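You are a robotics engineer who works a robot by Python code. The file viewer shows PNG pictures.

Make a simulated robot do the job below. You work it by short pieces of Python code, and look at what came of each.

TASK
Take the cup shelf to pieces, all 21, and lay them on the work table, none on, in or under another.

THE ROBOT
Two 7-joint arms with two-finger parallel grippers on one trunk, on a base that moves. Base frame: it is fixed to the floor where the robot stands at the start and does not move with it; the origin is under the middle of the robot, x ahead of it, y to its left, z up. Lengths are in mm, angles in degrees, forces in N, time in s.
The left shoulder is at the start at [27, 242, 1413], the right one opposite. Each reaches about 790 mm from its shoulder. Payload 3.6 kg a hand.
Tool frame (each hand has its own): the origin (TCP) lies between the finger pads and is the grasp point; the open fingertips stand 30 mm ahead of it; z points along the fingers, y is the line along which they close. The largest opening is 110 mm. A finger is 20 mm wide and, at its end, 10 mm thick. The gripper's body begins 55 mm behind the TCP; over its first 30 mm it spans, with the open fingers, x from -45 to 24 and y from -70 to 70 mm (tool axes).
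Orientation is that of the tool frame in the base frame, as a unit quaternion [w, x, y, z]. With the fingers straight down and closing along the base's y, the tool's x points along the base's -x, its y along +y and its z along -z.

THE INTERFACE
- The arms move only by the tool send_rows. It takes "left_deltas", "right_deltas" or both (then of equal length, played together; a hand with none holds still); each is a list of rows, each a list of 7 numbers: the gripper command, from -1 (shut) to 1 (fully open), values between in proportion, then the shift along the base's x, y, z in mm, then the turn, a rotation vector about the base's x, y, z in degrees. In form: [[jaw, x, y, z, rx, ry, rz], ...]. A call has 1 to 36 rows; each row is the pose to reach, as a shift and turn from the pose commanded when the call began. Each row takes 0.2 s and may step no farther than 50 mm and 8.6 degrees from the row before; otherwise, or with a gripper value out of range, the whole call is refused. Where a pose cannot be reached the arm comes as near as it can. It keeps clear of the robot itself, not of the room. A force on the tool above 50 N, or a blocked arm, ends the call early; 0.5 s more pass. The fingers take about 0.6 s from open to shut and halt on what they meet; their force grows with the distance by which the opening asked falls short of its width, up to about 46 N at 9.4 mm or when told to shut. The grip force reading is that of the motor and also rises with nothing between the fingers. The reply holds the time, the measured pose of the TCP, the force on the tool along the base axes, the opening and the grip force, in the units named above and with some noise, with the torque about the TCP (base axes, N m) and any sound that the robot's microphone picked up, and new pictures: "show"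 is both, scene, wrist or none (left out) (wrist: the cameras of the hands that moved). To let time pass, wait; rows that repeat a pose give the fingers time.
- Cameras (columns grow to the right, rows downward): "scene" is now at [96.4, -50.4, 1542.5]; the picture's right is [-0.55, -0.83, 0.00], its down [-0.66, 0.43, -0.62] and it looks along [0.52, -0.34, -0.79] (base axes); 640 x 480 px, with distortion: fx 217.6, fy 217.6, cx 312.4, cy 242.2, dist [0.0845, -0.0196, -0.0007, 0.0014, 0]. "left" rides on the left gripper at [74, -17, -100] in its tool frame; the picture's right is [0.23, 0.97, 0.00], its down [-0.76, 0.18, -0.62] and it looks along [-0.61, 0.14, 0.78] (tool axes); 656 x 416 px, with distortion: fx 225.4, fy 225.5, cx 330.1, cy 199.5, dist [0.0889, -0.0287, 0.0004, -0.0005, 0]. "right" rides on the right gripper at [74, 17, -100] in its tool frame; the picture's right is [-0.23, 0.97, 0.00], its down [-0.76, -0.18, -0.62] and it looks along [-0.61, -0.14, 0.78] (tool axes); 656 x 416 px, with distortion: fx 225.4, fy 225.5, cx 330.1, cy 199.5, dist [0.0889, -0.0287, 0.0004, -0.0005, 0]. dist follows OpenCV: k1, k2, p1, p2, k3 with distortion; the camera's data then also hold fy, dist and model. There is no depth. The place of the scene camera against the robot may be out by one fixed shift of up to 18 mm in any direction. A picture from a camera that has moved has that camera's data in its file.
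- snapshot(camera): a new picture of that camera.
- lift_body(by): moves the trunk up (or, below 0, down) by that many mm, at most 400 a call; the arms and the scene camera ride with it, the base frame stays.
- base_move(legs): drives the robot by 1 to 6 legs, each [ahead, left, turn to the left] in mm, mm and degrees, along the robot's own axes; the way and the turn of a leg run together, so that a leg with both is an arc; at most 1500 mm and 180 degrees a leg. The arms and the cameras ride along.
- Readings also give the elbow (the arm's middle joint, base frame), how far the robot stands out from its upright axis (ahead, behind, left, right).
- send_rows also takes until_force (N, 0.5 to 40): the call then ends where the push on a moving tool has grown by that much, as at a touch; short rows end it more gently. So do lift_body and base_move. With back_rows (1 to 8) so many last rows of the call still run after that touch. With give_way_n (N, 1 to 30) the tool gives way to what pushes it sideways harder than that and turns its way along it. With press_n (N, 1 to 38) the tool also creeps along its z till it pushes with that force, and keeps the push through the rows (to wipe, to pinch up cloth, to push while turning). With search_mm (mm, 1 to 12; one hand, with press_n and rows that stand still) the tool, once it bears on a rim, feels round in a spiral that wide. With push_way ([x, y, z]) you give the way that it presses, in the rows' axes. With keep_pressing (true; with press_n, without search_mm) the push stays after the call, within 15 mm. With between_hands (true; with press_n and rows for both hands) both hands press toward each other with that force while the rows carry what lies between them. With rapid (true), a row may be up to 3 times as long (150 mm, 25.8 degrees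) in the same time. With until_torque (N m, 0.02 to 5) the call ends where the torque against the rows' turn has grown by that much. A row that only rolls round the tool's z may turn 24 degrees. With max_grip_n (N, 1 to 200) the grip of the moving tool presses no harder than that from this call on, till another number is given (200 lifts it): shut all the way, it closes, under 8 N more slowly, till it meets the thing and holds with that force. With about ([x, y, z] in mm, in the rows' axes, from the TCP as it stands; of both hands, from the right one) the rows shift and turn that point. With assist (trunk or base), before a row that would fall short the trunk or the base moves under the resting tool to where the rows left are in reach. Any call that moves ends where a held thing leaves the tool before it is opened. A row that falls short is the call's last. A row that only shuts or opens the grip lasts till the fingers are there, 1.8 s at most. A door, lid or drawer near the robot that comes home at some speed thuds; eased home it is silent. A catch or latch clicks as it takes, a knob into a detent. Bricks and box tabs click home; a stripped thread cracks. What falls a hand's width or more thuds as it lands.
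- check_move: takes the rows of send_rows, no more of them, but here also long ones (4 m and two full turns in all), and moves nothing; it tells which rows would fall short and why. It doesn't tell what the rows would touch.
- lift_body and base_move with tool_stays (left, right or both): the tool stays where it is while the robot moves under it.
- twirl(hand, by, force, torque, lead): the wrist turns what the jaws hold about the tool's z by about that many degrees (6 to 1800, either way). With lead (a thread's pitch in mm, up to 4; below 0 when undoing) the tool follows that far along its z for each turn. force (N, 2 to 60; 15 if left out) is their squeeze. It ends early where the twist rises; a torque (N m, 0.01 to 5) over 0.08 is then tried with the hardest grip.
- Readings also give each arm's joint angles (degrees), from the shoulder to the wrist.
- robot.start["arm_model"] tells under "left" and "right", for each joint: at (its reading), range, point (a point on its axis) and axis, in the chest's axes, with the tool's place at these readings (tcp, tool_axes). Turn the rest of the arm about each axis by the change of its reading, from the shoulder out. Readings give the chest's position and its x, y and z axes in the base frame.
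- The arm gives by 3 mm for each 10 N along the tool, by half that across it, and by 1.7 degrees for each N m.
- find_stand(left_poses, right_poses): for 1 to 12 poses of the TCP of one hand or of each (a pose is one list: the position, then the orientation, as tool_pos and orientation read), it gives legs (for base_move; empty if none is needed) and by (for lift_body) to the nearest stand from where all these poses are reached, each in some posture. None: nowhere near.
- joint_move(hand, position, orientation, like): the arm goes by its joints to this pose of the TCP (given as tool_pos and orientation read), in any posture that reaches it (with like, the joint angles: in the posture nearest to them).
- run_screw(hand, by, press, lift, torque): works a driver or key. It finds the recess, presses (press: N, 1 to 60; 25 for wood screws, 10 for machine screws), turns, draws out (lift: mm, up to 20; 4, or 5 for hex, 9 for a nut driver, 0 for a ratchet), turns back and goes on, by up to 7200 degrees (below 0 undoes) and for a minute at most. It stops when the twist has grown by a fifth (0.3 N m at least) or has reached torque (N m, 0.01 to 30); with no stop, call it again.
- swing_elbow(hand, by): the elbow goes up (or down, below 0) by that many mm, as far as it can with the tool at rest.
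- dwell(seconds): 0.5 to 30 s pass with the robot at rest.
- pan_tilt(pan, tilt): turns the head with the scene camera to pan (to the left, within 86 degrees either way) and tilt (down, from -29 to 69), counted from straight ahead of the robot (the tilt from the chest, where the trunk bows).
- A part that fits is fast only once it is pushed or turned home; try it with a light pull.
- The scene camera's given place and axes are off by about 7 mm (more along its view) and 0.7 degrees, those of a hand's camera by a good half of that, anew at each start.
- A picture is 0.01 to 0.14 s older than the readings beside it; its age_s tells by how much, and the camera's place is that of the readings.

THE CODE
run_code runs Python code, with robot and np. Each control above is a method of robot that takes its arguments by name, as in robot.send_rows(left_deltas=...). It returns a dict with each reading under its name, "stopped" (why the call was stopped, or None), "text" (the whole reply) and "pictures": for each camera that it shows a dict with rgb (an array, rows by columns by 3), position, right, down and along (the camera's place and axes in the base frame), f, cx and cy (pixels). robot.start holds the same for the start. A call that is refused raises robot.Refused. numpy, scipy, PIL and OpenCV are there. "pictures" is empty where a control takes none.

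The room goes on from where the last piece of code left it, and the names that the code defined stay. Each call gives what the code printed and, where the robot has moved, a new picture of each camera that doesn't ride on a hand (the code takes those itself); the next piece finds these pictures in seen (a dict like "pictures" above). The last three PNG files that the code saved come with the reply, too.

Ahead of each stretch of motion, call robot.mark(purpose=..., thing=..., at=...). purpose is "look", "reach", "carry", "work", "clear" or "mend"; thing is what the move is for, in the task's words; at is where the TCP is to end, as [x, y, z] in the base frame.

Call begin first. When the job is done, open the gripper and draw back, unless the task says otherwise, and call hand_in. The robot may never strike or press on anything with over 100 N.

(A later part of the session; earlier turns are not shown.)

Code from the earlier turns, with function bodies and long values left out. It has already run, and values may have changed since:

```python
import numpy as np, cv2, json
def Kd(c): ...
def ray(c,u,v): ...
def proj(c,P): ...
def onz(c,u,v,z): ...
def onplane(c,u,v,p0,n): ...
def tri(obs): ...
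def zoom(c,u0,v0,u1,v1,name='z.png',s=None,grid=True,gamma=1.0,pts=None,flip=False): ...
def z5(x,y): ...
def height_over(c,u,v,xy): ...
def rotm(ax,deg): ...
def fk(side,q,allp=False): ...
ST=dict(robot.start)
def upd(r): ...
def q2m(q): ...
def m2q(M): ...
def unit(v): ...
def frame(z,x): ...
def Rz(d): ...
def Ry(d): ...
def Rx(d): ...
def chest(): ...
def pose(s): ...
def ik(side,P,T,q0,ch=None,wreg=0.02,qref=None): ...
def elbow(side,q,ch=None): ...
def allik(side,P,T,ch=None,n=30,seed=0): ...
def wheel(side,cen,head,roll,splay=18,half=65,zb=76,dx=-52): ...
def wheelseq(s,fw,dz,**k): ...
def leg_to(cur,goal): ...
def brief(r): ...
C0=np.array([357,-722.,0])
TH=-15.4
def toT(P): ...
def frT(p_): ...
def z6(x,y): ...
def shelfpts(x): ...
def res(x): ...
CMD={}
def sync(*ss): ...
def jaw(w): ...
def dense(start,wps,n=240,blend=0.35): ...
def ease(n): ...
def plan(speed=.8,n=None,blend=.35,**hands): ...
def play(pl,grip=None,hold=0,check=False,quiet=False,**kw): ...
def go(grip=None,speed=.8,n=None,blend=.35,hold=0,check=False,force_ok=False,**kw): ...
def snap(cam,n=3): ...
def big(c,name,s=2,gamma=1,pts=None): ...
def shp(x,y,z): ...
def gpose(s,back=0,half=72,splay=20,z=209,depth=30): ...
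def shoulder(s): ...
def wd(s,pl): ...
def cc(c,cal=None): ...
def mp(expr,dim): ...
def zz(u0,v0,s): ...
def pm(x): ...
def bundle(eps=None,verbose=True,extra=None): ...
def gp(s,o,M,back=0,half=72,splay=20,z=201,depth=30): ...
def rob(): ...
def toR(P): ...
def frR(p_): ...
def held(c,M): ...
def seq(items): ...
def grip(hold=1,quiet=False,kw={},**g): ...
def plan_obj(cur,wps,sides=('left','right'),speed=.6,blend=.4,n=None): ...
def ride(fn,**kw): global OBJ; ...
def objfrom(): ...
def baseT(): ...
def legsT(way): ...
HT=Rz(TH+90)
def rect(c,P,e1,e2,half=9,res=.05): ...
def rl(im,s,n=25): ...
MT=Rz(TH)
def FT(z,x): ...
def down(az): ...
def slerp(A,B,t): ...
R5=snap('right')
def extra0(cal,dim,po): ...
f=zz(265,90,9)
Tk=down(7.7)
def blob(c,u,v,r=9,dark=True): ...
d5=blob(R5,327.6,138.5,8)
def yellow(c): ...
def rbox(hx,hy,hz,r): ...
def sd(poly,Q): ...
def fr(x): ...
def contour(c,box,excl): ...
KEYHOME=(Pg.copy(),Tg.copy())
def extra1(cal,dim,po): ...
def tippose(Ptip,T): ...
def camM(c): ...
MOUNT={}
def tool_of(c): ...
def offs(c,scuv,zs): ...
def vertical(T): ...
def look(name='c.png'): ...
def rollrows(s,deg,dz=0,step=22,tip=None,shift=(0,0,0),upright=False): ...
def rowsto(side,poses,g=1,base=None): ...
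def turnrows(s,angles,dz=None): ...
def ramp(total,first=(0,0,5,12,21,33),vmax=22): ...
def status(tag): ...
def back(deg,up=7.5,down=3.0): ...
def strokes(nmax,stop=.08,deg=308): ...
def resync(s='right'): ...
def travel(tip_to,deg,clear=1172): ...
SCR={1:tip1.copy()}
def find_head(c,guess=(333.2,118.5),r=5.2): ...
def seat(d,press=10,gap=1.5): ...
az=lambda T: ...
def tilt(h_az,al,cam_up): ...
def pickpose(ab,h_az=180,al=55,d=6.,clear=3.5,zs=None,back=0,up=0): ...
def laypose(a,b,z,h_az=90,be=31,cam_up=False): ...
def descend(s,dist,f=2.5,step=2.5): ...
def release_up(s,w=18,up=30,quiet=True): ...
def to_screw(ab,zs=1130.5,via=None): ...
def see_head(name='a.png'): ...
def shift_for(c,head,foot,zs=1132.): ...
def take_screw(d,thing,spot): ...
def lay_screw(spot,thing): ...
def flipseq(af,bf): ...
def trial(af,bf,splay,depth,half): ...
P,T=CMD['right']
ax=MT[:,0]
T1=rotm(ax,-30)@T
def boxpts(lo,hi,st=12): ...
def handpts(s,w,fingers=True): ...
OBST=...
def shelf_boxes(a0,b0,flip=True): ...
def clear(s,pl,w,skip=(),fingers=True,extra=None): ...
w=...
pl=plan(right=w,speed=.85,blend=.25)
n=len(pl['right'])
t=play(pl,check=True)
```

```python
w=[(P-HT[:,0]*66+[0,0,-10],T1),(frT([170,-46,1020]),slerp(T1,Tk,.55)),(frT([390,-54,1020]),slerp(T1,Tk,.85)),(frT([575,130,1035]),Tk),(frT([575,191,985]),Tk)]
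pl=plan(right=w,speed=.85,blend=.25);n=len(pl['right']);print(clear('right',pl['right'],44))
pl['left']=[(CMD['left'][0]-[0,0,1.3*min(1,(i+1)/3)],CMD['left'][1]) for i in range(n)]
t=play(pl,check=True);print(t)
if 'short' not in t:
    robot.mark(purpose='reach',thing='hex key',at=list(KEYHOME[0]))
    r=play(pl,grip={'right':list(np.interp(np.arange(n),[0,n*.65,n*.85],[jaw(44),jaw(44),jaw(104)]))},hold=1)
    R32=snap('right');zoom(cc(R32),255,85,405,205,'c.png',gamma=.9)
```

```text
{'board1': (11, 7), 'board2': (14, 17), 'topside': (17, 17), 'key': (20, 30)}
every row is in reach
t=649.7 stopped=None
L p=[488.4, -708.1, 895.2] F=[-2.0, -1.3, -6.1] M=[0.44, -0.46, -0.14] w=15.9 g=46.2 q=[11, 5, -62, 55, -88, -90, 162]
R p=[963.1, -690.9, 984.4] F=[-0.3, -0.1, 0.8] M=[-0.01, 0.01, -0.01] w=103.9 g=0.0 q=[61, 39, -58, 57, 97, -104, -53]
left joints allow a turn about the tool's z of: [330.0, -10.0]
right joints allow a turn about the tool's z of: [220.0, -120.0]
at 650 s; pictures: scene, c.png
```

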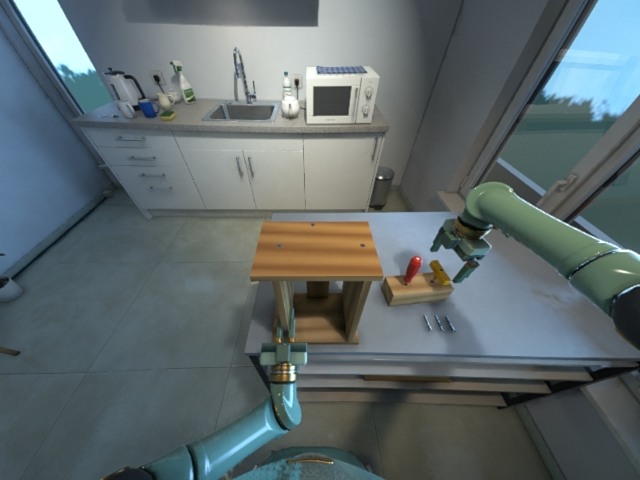

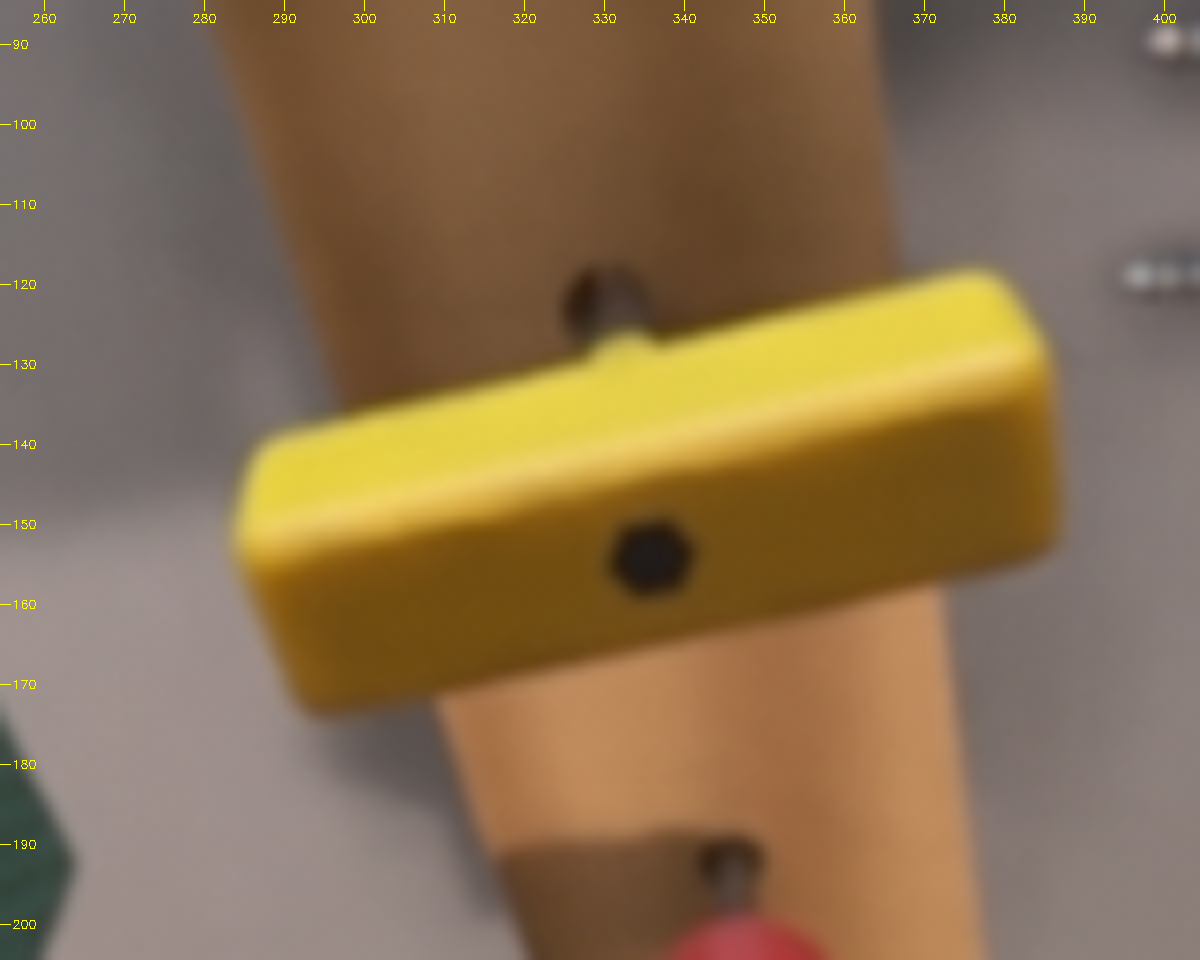

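```python
def key_pose(c,mark,hole,shaft):
    k=cc(c);Pm=onz(k,*mark,932.7);Ph=onz(k,*hole,865);Ps=onz(k,*shaft,865);print('mark',toT(Pm),'hole',toT(Ph),'shaft',toT(Ps))
    o=(Pm-Ph)*[1,1,0];dirv=unit(Ph+unit(o)*min(2.4,np.linalg.norm(o)*.45)-Pm);return Pm,dirv
gk=zz(255,85,8)
Pm,dv=key_pose(R32,blob(R32,336,154.3,9),gk(607,307),gk(620,307));print(MT.T@dv)
Pm0,dv0=key_pose(R5,d5,f(546,196) if False else zz(265,90,9)(546,196),zz(265,90,9)(552,196));print(MT.T@dv0)
E=[toT(onz(cc(R32),*gk(*xy),930)) for xy in[(315,718),(1045,555)]];print(np.degrees(np.arctan2(*(E[0]-E[1])[[0,1]]*[-1,1])))
print('cmd',toT(CMD['right'][0]),'cam',toT(tool_of(R32)[0]))
```

```text
mark [573.3  188.68 932.7 ] hole [572.14 192.44 865.  ] shaft [571.99 190.85 865.  ]
[-0.01  0.03 -1.  ]
mark [575.82 189.68 932.7 ] hole [574.32 192.6  865.  ] shaft [574.26 191.93 865.  ]
[-0.01  0.02 -1.  ]
8.795079200527317
cmd [575. 191. 985.] cam [574.43 189.57 986.07]
at 650 s; pictures: none, as the robot has not moved
```

```python
Tg=down(8.5)@Rx(2.0);Pg=frT([574.0,190.4,921])
r=go(right=[(Pg+[0,0,30],Tg),(Pg,Tg)],grip={'right':jaw(92)},speed=.5,quiet=True)
r=grip(right=-1,kw=dict(max_grip_n=200),quiet=True);print(ST['right_gripper_width'],ST['right_force'])
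robot.mark(purpose='carry',thing='hex key',at=list(frT([299,97,1251])))
r=go(right=[(Pg-Tg[:,2]*30,Tg),(Pg+[0,0,95],Tk)],speed=.45,hold=1)
R33=snap('right',5);S30=snap('scene',5);zoom(cc(R33),280,95,400,235,'c.png',gamma=.8);zoom(cc(S30),245,205,395,290,'a.png',gamma=.8);zoom(cc(S30),415,235,475,295,'b.png',gamma=.8,s=14)
```

```text
75.1 [-1.8, -1.2, 1.3]
t=654.0 stopped=None
L p=[487.3, -707.5, 895.0] F=[1.4, -1.1, -5.3] M=[0.61, -0.46, -0.23] w=15.9 g=46.2 q=[11, 5, -62, 55, -88, -90, 162]
R p=[960.3, -691.5, 1015.9] F=[-0.4, 0.2, 0.0] M=[-0.03, 0.02, 0.01] w=75.1 g=46.1 q=[63, 41, -56, 62, 100, -110, -49]
right joints allow a turn about the tool's z of: [220.0, -120.0]
at 654 s; pictures: scene, c.png, a.png, b.png
```

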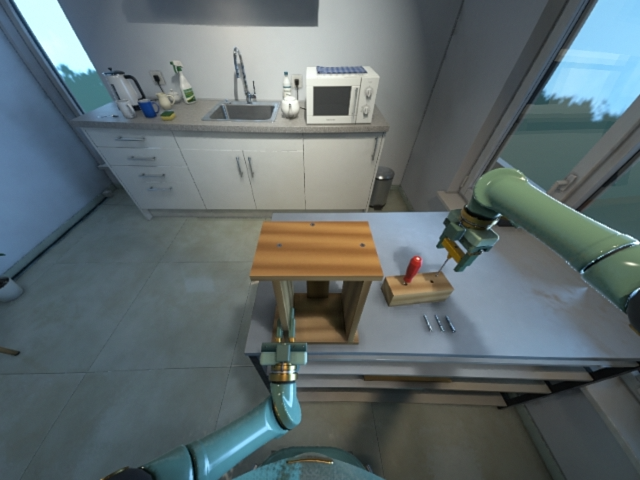

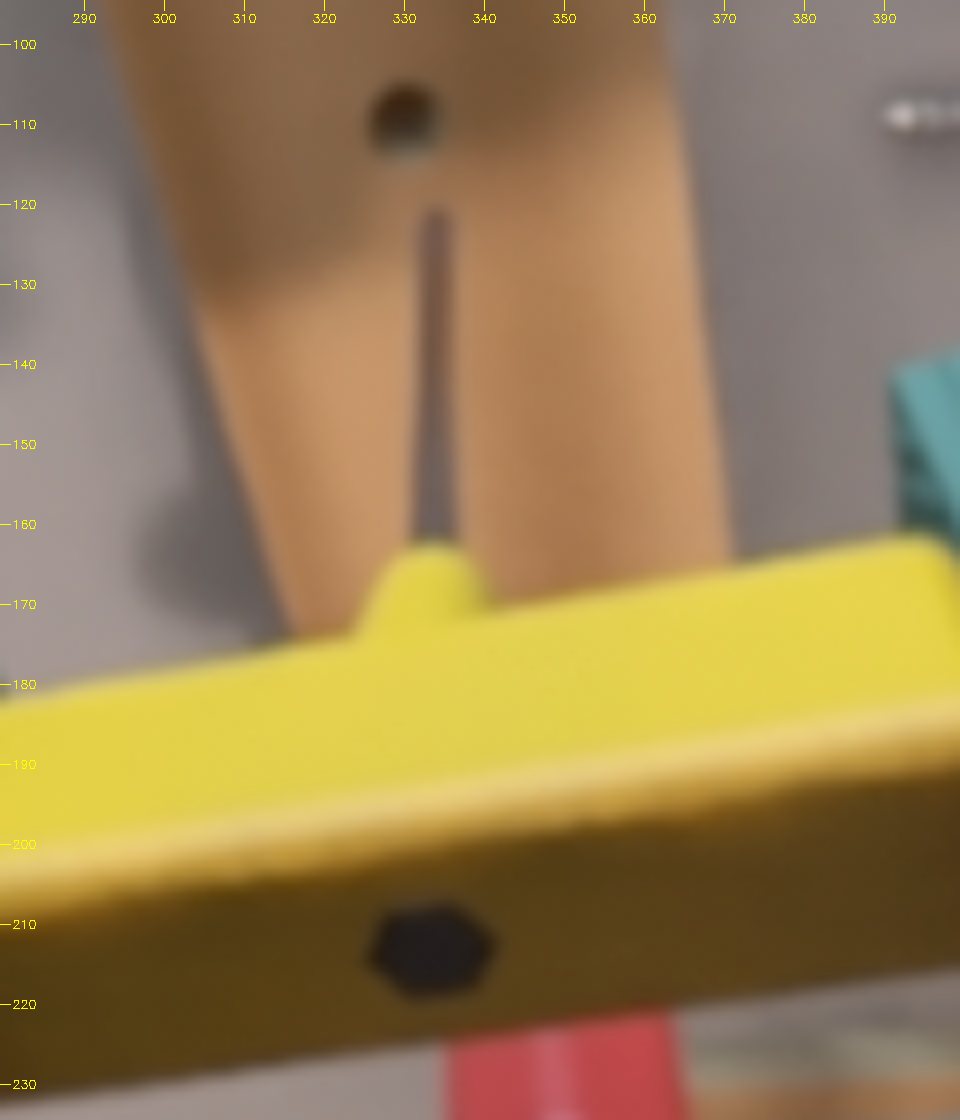

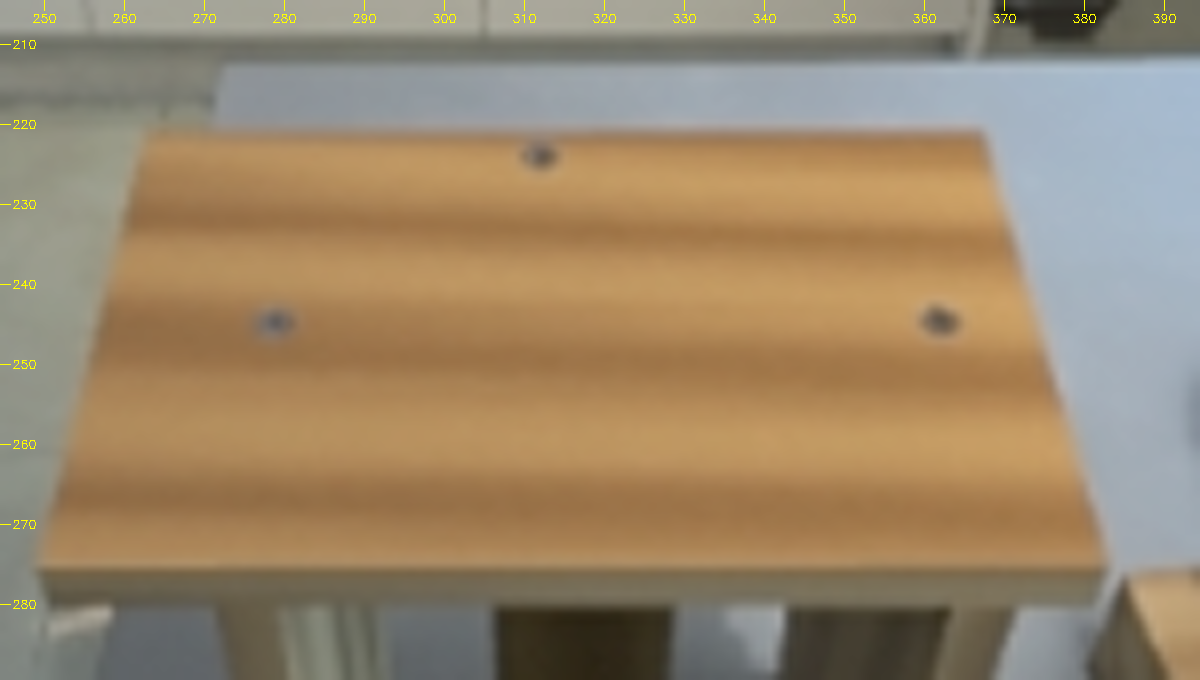

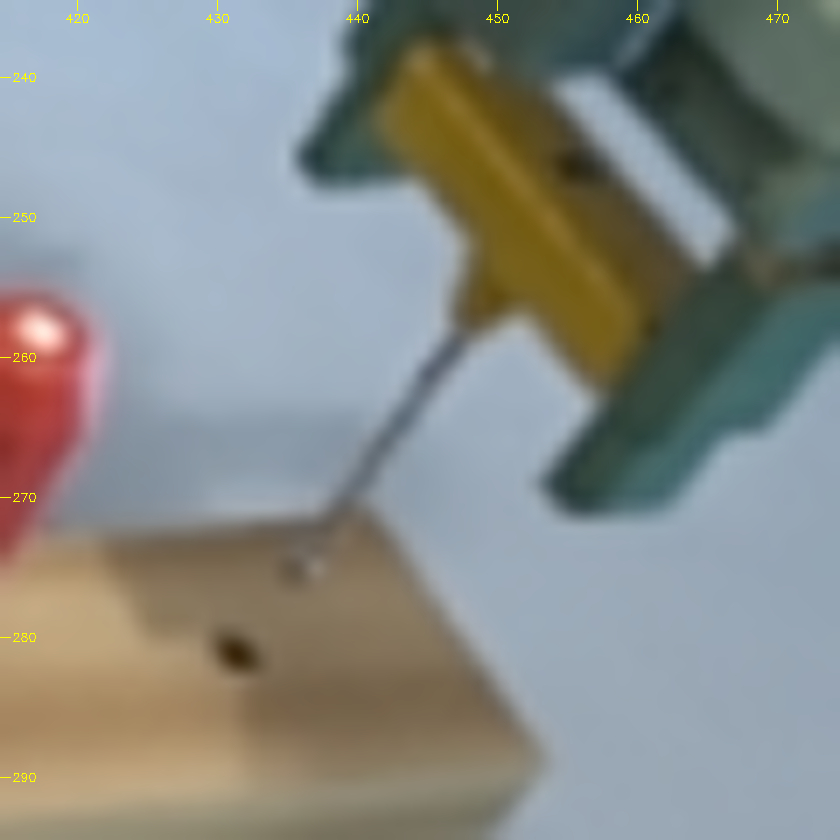

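```python
TIP=np.array([-1.7,2.0,115.5]);TZ=115.5;TIPUV=(333.95,122.4)
sc=[toT(onz(cc(S30),*blob(S30,u,v,5),1127.5))+[6.3,.7,0] for u,v in[(362,244.7),(312,224),(279,244.8)]];print(sc)
gs=zz(245,205,8);print([toT(onz(cc(S30),*gs(*xy),1127.5)).round(1) for xy in[(38,567),(1108,567),(146,130),(985,130)]])
Ts=down(-145);goal=frT([sc[0][0],sc[0][1],1127.5+8])
w=[(frT([540,160,1200]),down(-35)),(frT([420,115,1290]),down(-100)),tippose(goal+[0,0,30],down(-138)),tippose(goal,Ts)]
robot.mark(purpose='work',thing='first screw of the second side',at=list(w[-1][0]))
r=go(right=w,speed=.9,hold=2)
R34,S31=look();h=find_head(R34,(333.8,119));print(h,Rz(-TH)@offs(R34,h[:2],1127.5)[0])
```

```text
[array([ 298.72,   99.55, 1127.5 ]), array([ 191.89,  171.77, 1127.5 ]), array([ 120.73,  102.85, 1127.5 ])]
[array([  66.2,   21.7, 1127.5]), array([ 320.1,   23.1, 1127.5]), array([  66. ,  182. , 1127.5]), array([ 319.4,  183.6, 1127.5])]
t=659.5 stopped=None
L p=[487.3, -707.5, 894.8] F=[-0.2, -0.4, -5.6] M=[0.43, -0.42, -0.12] w=15.9 g=45.7 q=[11, 4, -62, 53, -88, -91, 164]
R p=[670.5, -708.2, 1250.3] F=[-0.5, 0.4, -1.2] M=[0.01, -0.02, -0.02] w=75.1 g=45.9 q=[118, 26, -105, 94, 145, -103, 151]
right joints allow a turn about the tool's z of: [50.0, -360.0]
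cmd [ 298.47   96.94 1251.  ] read [ 298.58   96.56 1250.3 ] cam [ 298.16   97.34 1250.06]
scene crop origin 345 224
[336.17 120.77   5.08   0.34   0.46] [ 0.08  2.5  -7.06]
at 660 s; pictures: scene, c.png
```

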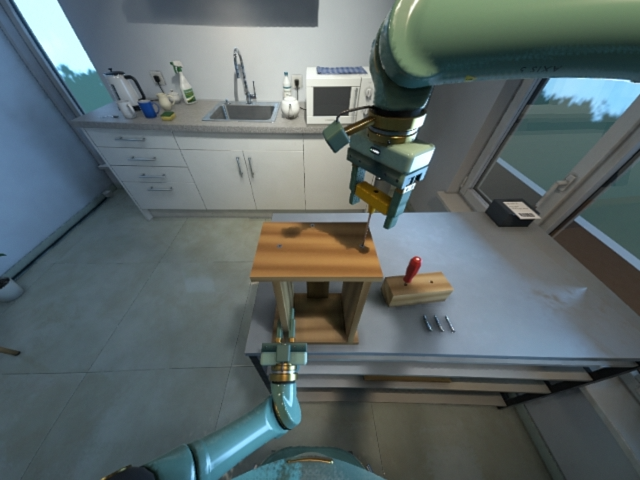

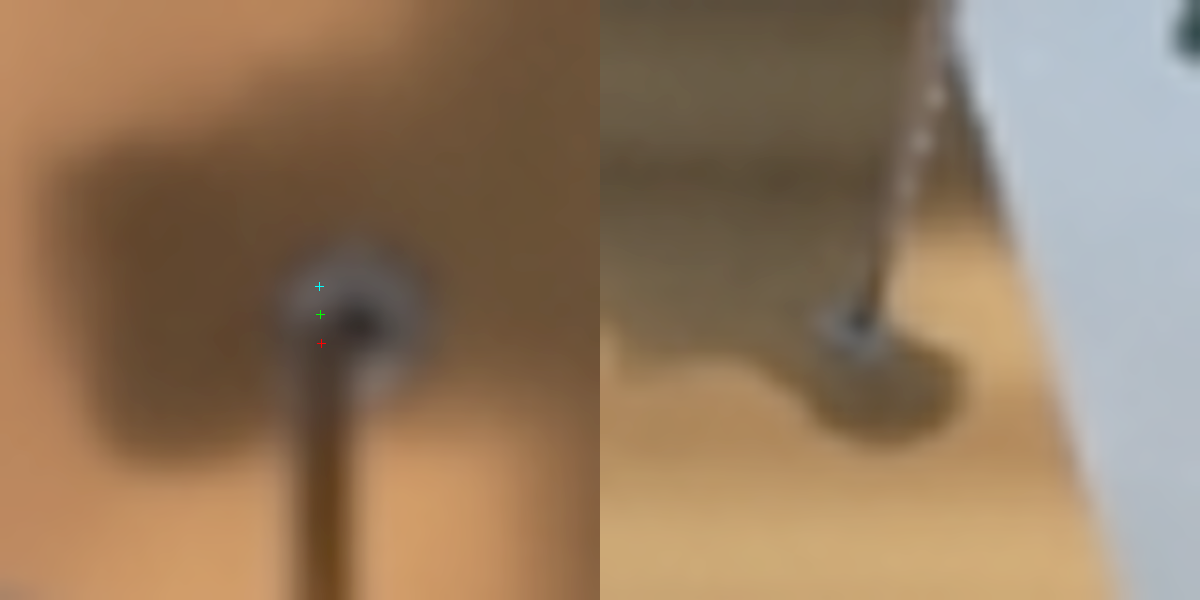

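```python
def undo(c,h,gap=1.5):
    r=seat(offs(c,h[:2],1127.5)[0],gap=gap)
    if abs(ST['right_torque'][2])>.3:
        r=play(turnrows('right',ramp(212,first=(0,6))[1:]),press_n=6,quiet=True);status('end')
        strokes(15,stop=.07)
undo(R34,h)
R35,S32=look()
```

```text
seat t 664.1 tip [ 299.5  102.1 1126. ] F [0.3 0.3 8.4] M [-0.01, -0.01, -0.67] J [-120.2, 75.7] lean [-0.   -0.01]
end t 667.0 tip [ 299.1  102.  1126.5] F [-0.5  1.2  6.4] M [0.04, -0.01, -0.62] J [-164.5, -101.2] lean [0.   0.01]
end t 675.7 tip [ 298.5  103.4 1129.7] F [0.1 0.8 5.9] M [0.06, -0.01, -0.56] J [-160.4, -105.0] lean [-0.    0.01]
end t 684.6 tip [ 298.9  103.1 1131.6] F [2.1 0.4 3.6] M [-0.01, -0.12, -0.52] J [-161.7, -103.9] lean [0.   0.01]
end t 693.5 tip [ 300.1  102.7 1135.4] F [-0.4 -0.2  5.6] M [0.05, -0.04, -0.5] J [-162.7, -103.1] lean [0.01 0.01]
end t 702.6 tip [ 299.4  103.4 1138.9] F [0.5 0.4 5.9] M [0.07, 0.01, -0.43] J [-163.7, -102.8] lean [0.   0.01]
end t 711.5 tip [ 300.   102.8 1138.7] F [0.3 0.1 6.3] M [-0.03, -0.06, -0.42] J [-164.1, -102.4] lean [0. 0.]
end t 720.4 tip [ 299.5  103.2 1142. ] F [-0.6  1.5  3.7] M [0.11, 0.05, -0.34] J [-163.7, -102.6] lean [-0. -0.]
end t 729.1 tip [ 298.3  103.5 1144.2] F [-0.1  0.1  4.7] M [0.03, 0.03, -0.31] J [-164.3, -101.8] lean [-0.01  0.  ]
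end t 738.2 tip [ 298.7  104.  1148.3] F [0.4 0.  6.5] M [-0.02, -0.08, -0.25] J [-164.4, -102.2] lean [0. 0.]
end t 746.6 tip [ 298.8  104.6 1148.7] F [-1.7  2.7 -2.4] M [0.2, 0.0, -0.16] J [-165.1, -101.9] lean [-0.  0.]
end t 755.1 tip [ 298.9  103.6 1147.6] F [-0.7  1.5  0.1] M [0.19, 0.01, -0.15] J [-165.0, -101.7] lean [-0.    0.01]
end t 763.7 tip [ 298.7  103.6 1150.2] F [-1.3  1.1  3.7] M [0.11, 0.07, -0.19] J [-164.9, -101.8] lean [-0.    0.01]
end t 772.3 tip [ 297.7  105.3 1152.6] F [0.1 0.5 6.7] M [0.01, -0.1, -0.17] J [-164.9, -101.7] lean [-0.    0.01]
end t 781.0 tip [ 297.6  104.7 1156.3] F [-0.7  1.1  3.3] M [0.05, 0.11, 0.01] J [-165.0, -102.2] lean [-0.01  0.01]
cmd [ 296.41  100.96 1303.94] read [ 295.81  102.85 1271.8 ] cam [ 296.51  101.22 1272.84]
scene crop origin 347 215
at 781 s; pictures: scene, c.png
```

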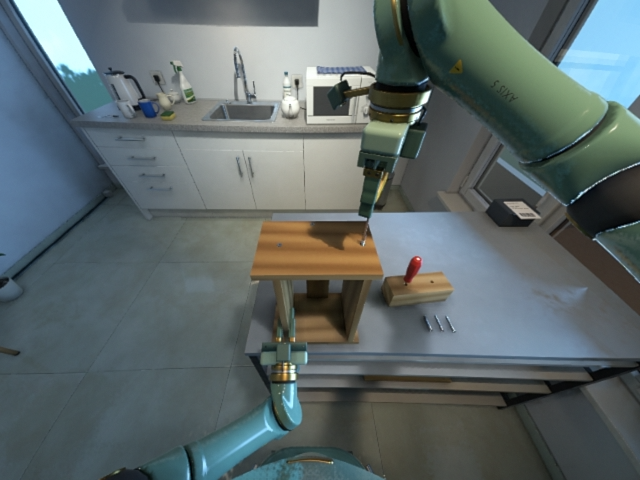

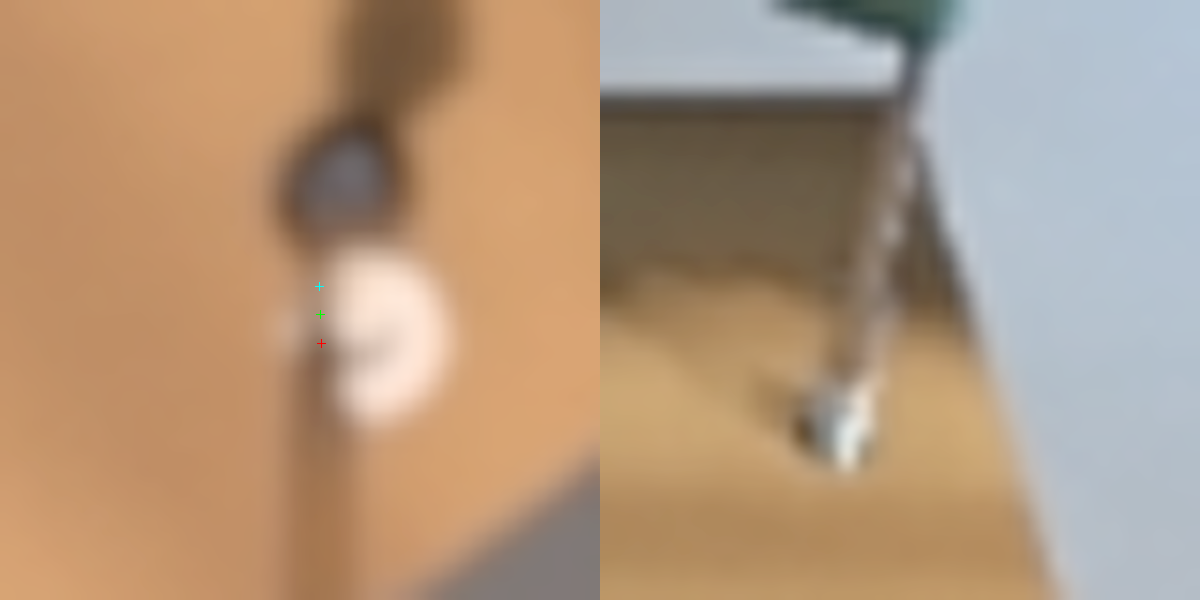

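```python
r=back(308,up=6.5,down=1.5);status('back')
R36,S33=look();zoom(cc(R36),290,100,380,230,'b.png',gamma=.7)
```

```text
back t 785.4 tip [ 296.9  103.  1158.8] F [-0.1 -0.3 -1.7] M [-0.01, 0.01, 0.01] J [-91.8, 146.0] lean [0. 0.]
cmd [ 298.19   99.5  1308.94] read [ 296.14  100.14 1274.3 ] cam [ 297.42   99.79 1276.36]
scene crop origin 347 215
at 785 s; pictures: scene, c.png, b.png
```

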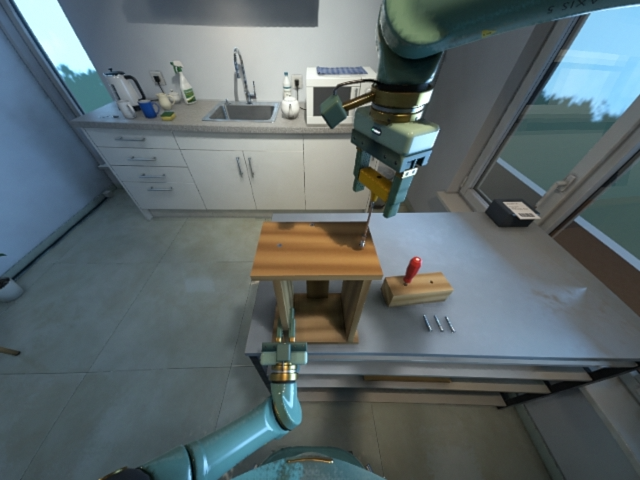

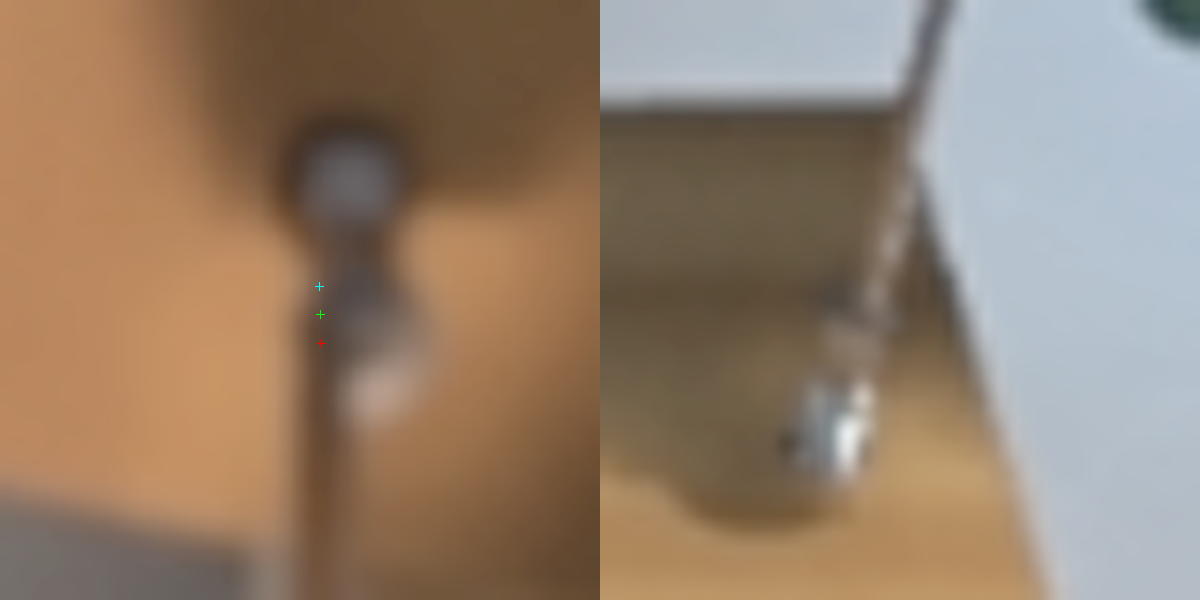

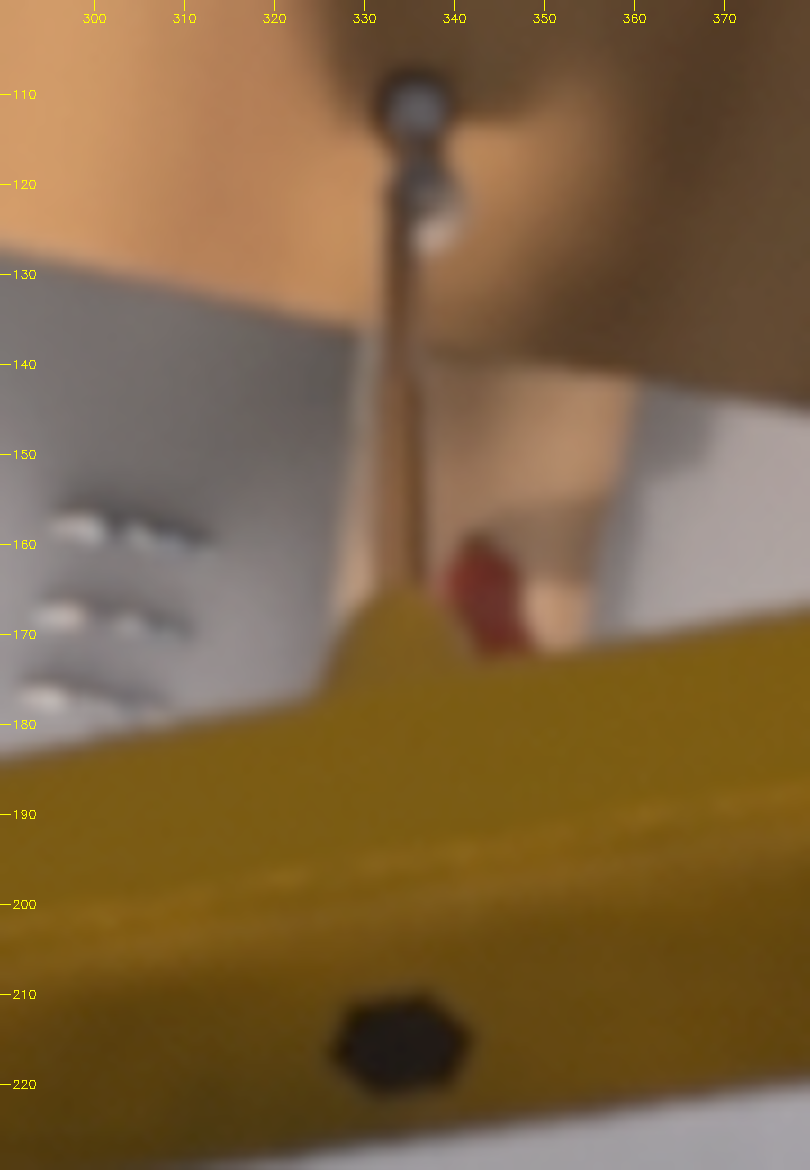

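```python
TIP=np.array([-1.7,2.0,114.]);TZ=114.;TIPUV=(334.0,122.9)
P,T=tool_of(R36);zt_=(P+T@TIP)[2];d,_=offs(R36,(336.2,122.5),zt_-3.5);print(Rz(-TH)@d)
P,T=CMD['right'];r=play({'right':[(P+d*[1,1,.4],T)]*2},quiet=True)
r=play(turnrows('right',ramp(308,first=(0,0,5,11,18,26,35,45,56,68))),press_n=6,quiet=True);status('end')
R37,S34=look()
```

```text
[ 0.38  2.36 -3.49]
end t 791.3 tip [ 299.7  106.1 1154.9] F [-1.   0.2  3.8] M [0.06, 0.05, -0.14] J [-165.1, -102.3] lean [-0.    0.01]
cmd [ 296.79  103.31 1307.54] read [ 297.47  104.34 1268.9 ] cam [ 297.18  103.96 1269.7 ]
scene crop origin 347 215
at 791 s; pictures: scene, c.png
```

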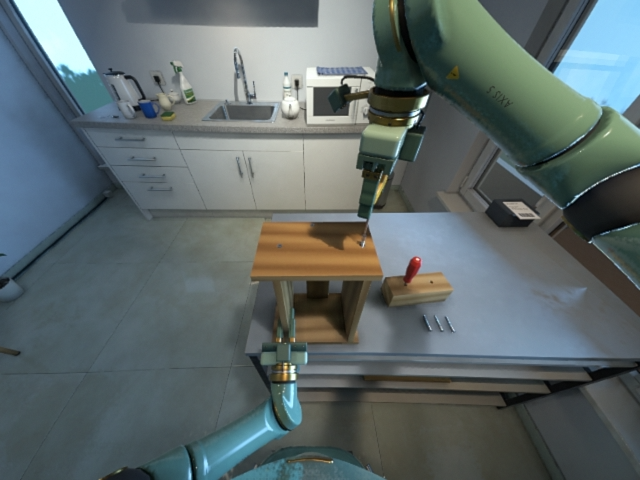

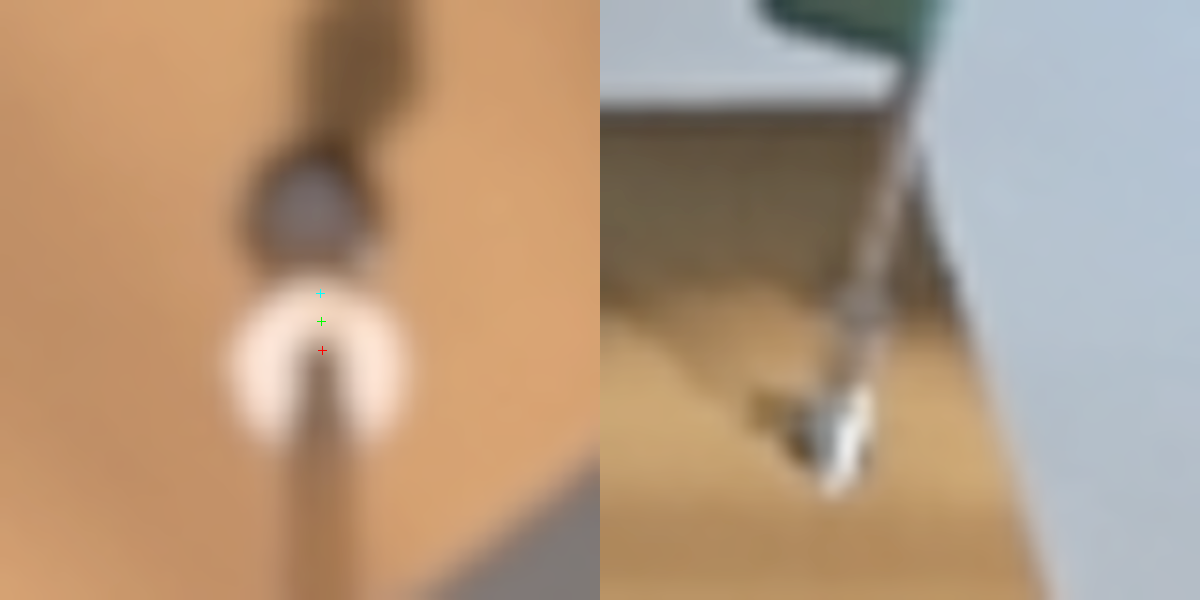

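```python
def back(deg,up=7.5,down=3.0,shift=np.zeros(3)):
    P,T=CMD['right'];tp=P+T@TIP;rows=[]
    for a,z in[(1.5,up*.45),(2,up)]:
        Tn=T@Rz(a);rows.append((tp+[0,0,z]-Tn@TIP,Tn))
    A=ramp(deg-2,first=(0,6))[1:]
    for i,a in enumerate(A):
        Tn=T@Rz(2-a);z=up-down*np.clip((i-len(A)+4)/3,0,1);rows.append((tp+[0,0,z]+shift*(i+1)/len(A)-Tn@TIP,Tn))
    return play({'right':rows},quiet=True)
def strokes(nmax,stop=.08,deg=308):
    for k in range(nmax):
        sh=np.clip(np.array(ST['right_force'])*[.22,.22,0],-.6,.6)
        r=back(deg,shift=sh)
        if r['stopped']: print('stopped',r['stopped']);return False
        r=play(turnrows('right',ramp(deg)),press_n=6,quiet=True);status('end')
        if r['stopped']: print('stopped',r['stopped']);return False
        if abs(ST['right_torque'][2])<stop: return True
strokes(3,stop=.07)
R38,S35=look()
```

```text
end t 800.2 tip [ 298.9  105.4 1156.6] F [0.7 0.3 6.3] M [0.01, 0.01, -0.12] J [-165.1, -102.9] lean [-0.  0.]
end t 808.7 tip [ 298.5  106.2 1156.9] F [0.3 0.2 5. ] M [0.04, 0.02, -0.02] J [-165.0, -102.5] lean [-0.  0.]
cmd [ 296.74  103.43 1316.54] read [ 296.35  104.65 1270.9 ] cam [ 297.05  102.27 1271.94]
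scene crop origin 348 215
at 809 s; pictures: scene, c.png
```

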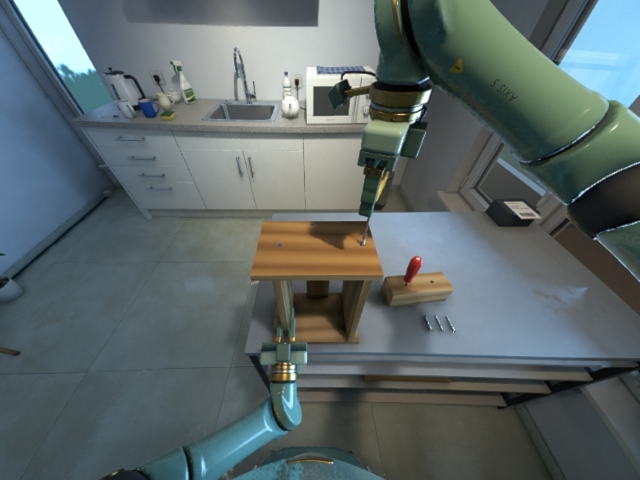

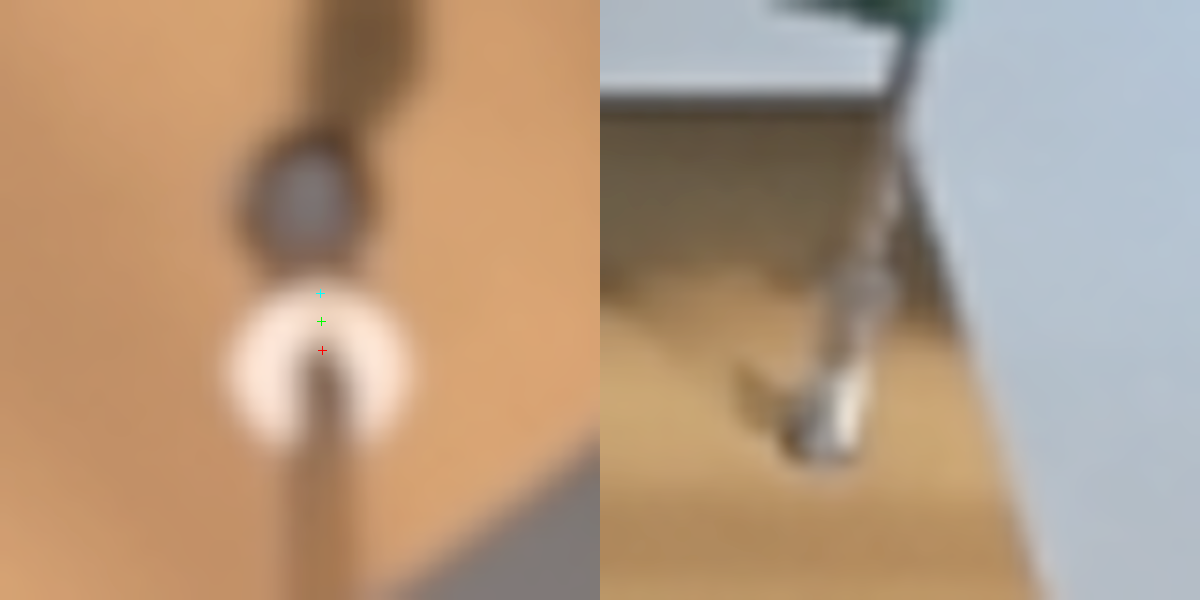

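```python
resync();P,T=CMD['right'];SCR[4]=toT(P+T@TIP);print(SCR[4])
def scene_screw(u,v):
    Sx=snap('scene',4);uv=blob(Sx,u,v,5);uv=blob(Sx,*uv,5);print(uv);return toT(onz(cc(Sx),*uv,1127.5))+[6.3,.7,0]
g2=scene_screw(311,224);print(g2,scene_screw(279,245))
goal=frT([g2[0],g2[1],1127.5+7])
robot.mark(purpose='work',thing='rail screw of the second side',at=list(goal+[0,0,114]))
pl=travel(goal,292);t=play(pl,check=True);print(t)
if 'short' not in t:
    r=play(pl,hold=2,rapid=True)
    R39,S36=look();h=find_head(R39,(333.8,120));print(h,Rz(-TH)@offs(R39,h[:2],1127.5)[0])
```

```text
[ 299.12  104.53 1155.38]
(np.float64(316.3929942418426), np.float64(226.1732245681382))
(np.float64(279.3048471870742), np.float64(244.8127311660502))
[ 201.36  164.26 1127.5 ] [ 120.21  102.81 1127.5 ]
every row is in reach
t=813.6 stopped=None
L p=[487.2, -707.3, 895.7] F=[-2.0, -0.1, -6.8] M=[0.45, -0.48, 0.07] w=15.9 g=46.0 q=[11, 6, -63, 57, -86, -88, 160]
R p=[594.0, -617.3, 1246.9] F=[-0.5, -0.8, -0.6] M=[0.02, 0.01, 0.0] w=75.0 g=45.7 q=[115, 3, -109, 62, 151, -104, 134]
right joints allow a turn about the tool's z of: [50.0, -340.0]
cmd [ 201.48  161.64 1248.5 ] read [ 200.69  163.88 1246.9 ] cam [ 200.74  161.8  1249.4 ]
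scene crop origin 299 204
[-3250.8   1144.25  3736.46     0.78    -0.44] [-1412.59  1359.71    -7.9 ]
at 814 s; pictures: scene, c.png
```

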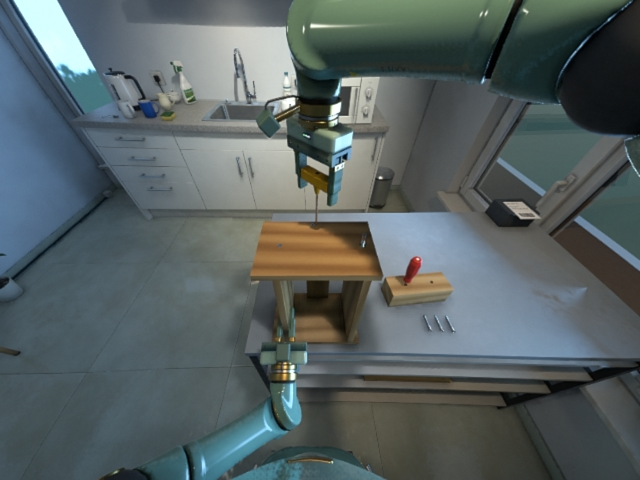

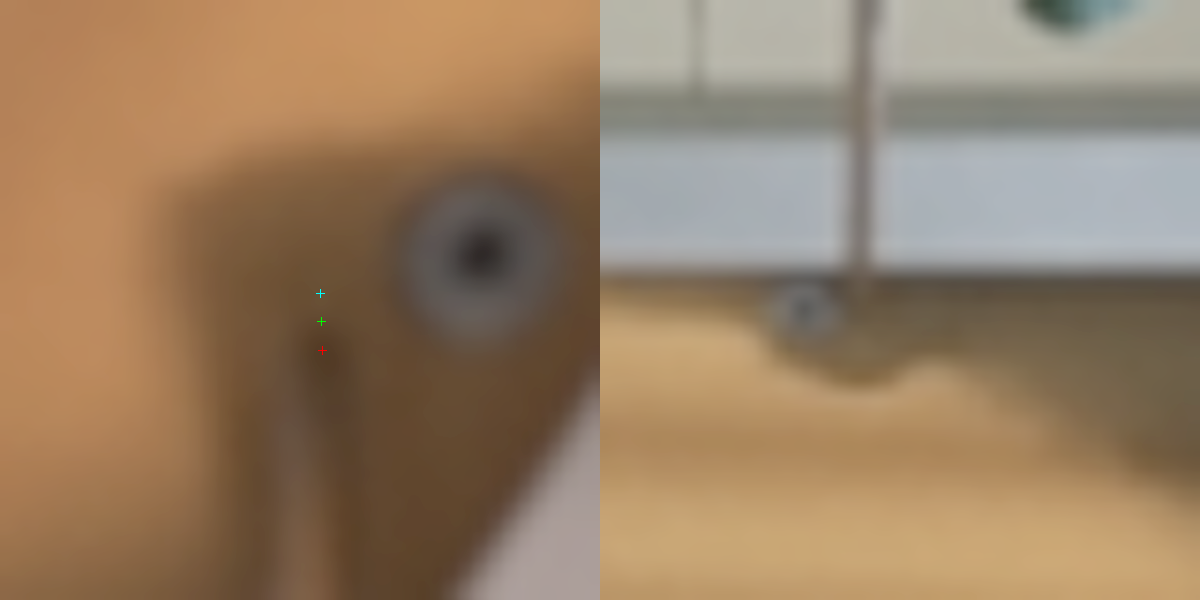

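```python
d,_=offs(R39,(344.5,116.7),1127.5);print(Rz(-TH)@d)
P,T=CMD['right'];r=go(right=[(P+d+[0,0,5],T)],n=2,hold=2,quiet=True)
R40,S37=look();h=find_head(R40,(333.9,121));print(h,Rz(-TH)@offs(R40,h[:2],1127.5)[0])
```

```text
[-7.74  7.38 -7.9 ]
cmd [ 193.74  169.02 1245.6 ] read [ 192.73  169.78 1244.2 ] cam [ 192.67  170.71 1246.46]
scene crop origin 295 202
[333.56 120.4    4.88   0.34   0.53] [-0.29 -0.6  -4.96]
at 815 s; pictures: scene, c.png
```

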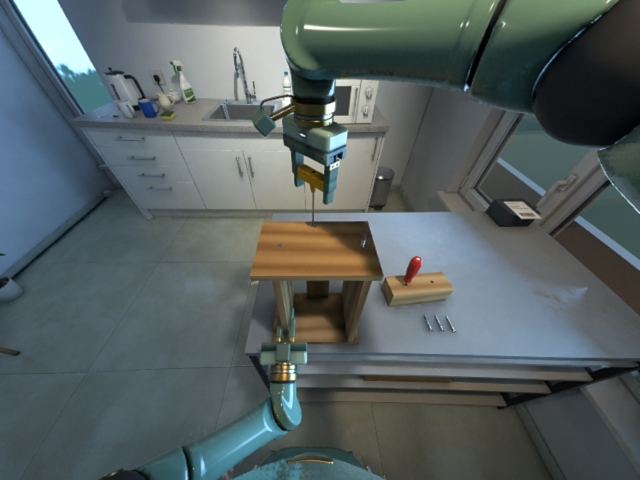

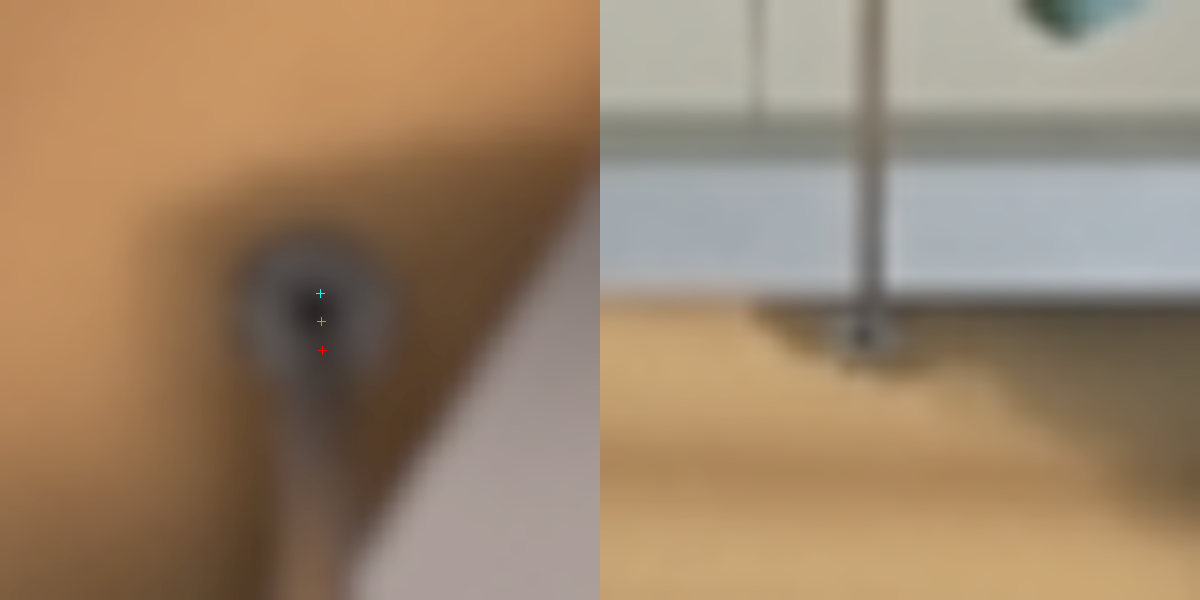

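```python
undo(R40,h)
R41,S38=look()
```

```text
seat t 819.1 tip [ 192.3  171.4 1126.7] F [-1.2 -1.3  9.7] M [-0.12, 0.13, -0.63] J [-121.9, 57.4] lean [-0.   -0.01]
end t 822.0 tip [ 192.4  171.3 1129.3] F [-0.5 -0.7  5.4] M [-0.07, 0.12, -0.7] J [-164.5, -126.1] lean [-0.01 -0.  ]
end t 831.1 tip [ 192.1  173.4 1130.9] F [0.1 0.9 7.2] M [0.09, -0.05, 0.01] J [-165.1, -127.1] lean [0. 0.]
cmd [ 191.    169.48 1246.64] read [ 189.88  171.48 1244.9 ] cam [ 189.09  170.68 1246.5 ]
scene crop origin 295 203
at 831 s; pictures: scene, c.png
```

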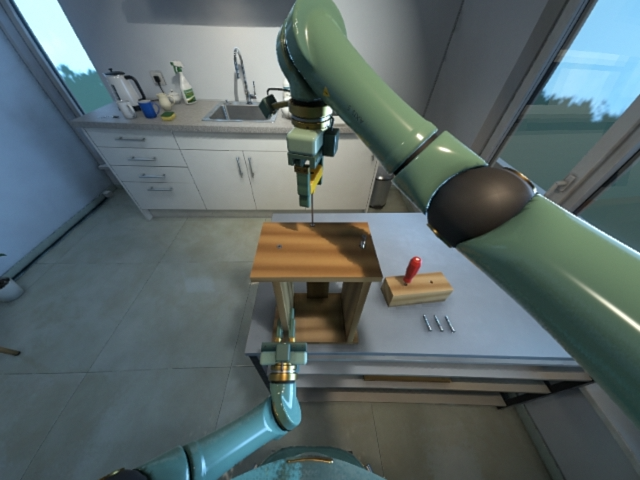

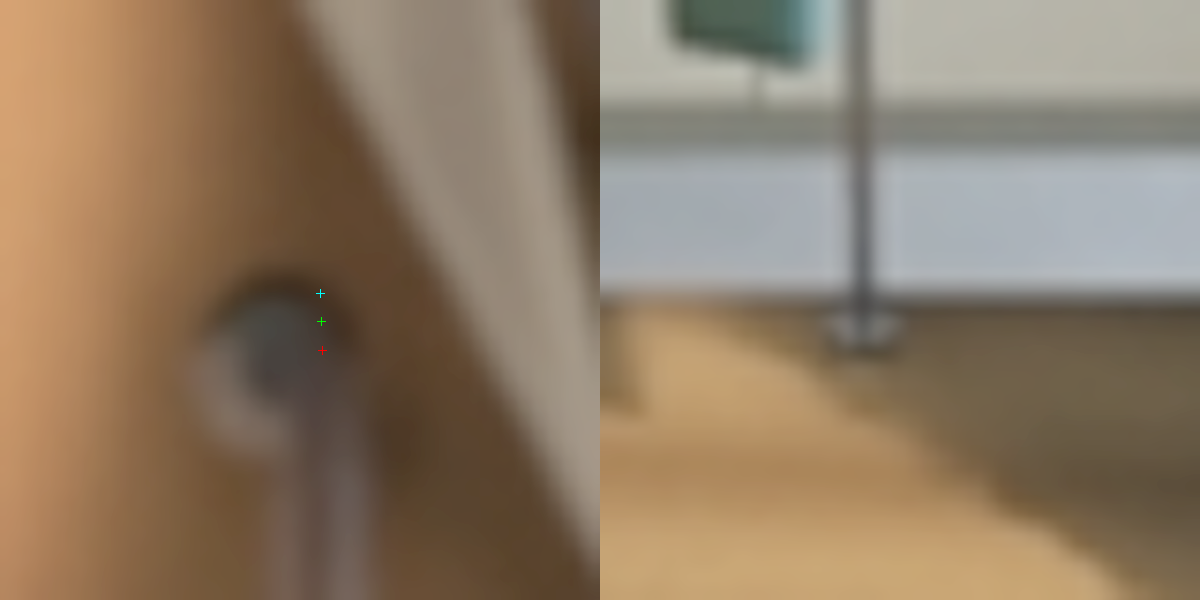

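```python
r=back(308,up=6.5,down=1.0);status('back')
R42,S39=look();h=find_head(R42,(333.9,121));P,T=tool_of(R42);zt_=(P+T@TIP)[2];print(h,zt_,Rz(-TH)@offs(R42,h[:2],zt_-3.5)[0])
```

```text
back t 835.6 tip [ 192.9  173.4 1132.8] F [-0.   0.9 -0.5] M [-0.02, -0.01, 0.0] J [-106.3, 141.3] lean [0. 0.]
cmd [ 192.96  168.28 1252.14] read [ 192.7   170.29 1246.8 ] cam [ 192.4   170.1  1248.16]
scene crop origin 295 202
[330.82 118.24   4.3    0.37   0.49] 1134.1687227686648 [-1.75 -3.97 -3.49]
at 836 s; pictures: scene, c.png
```

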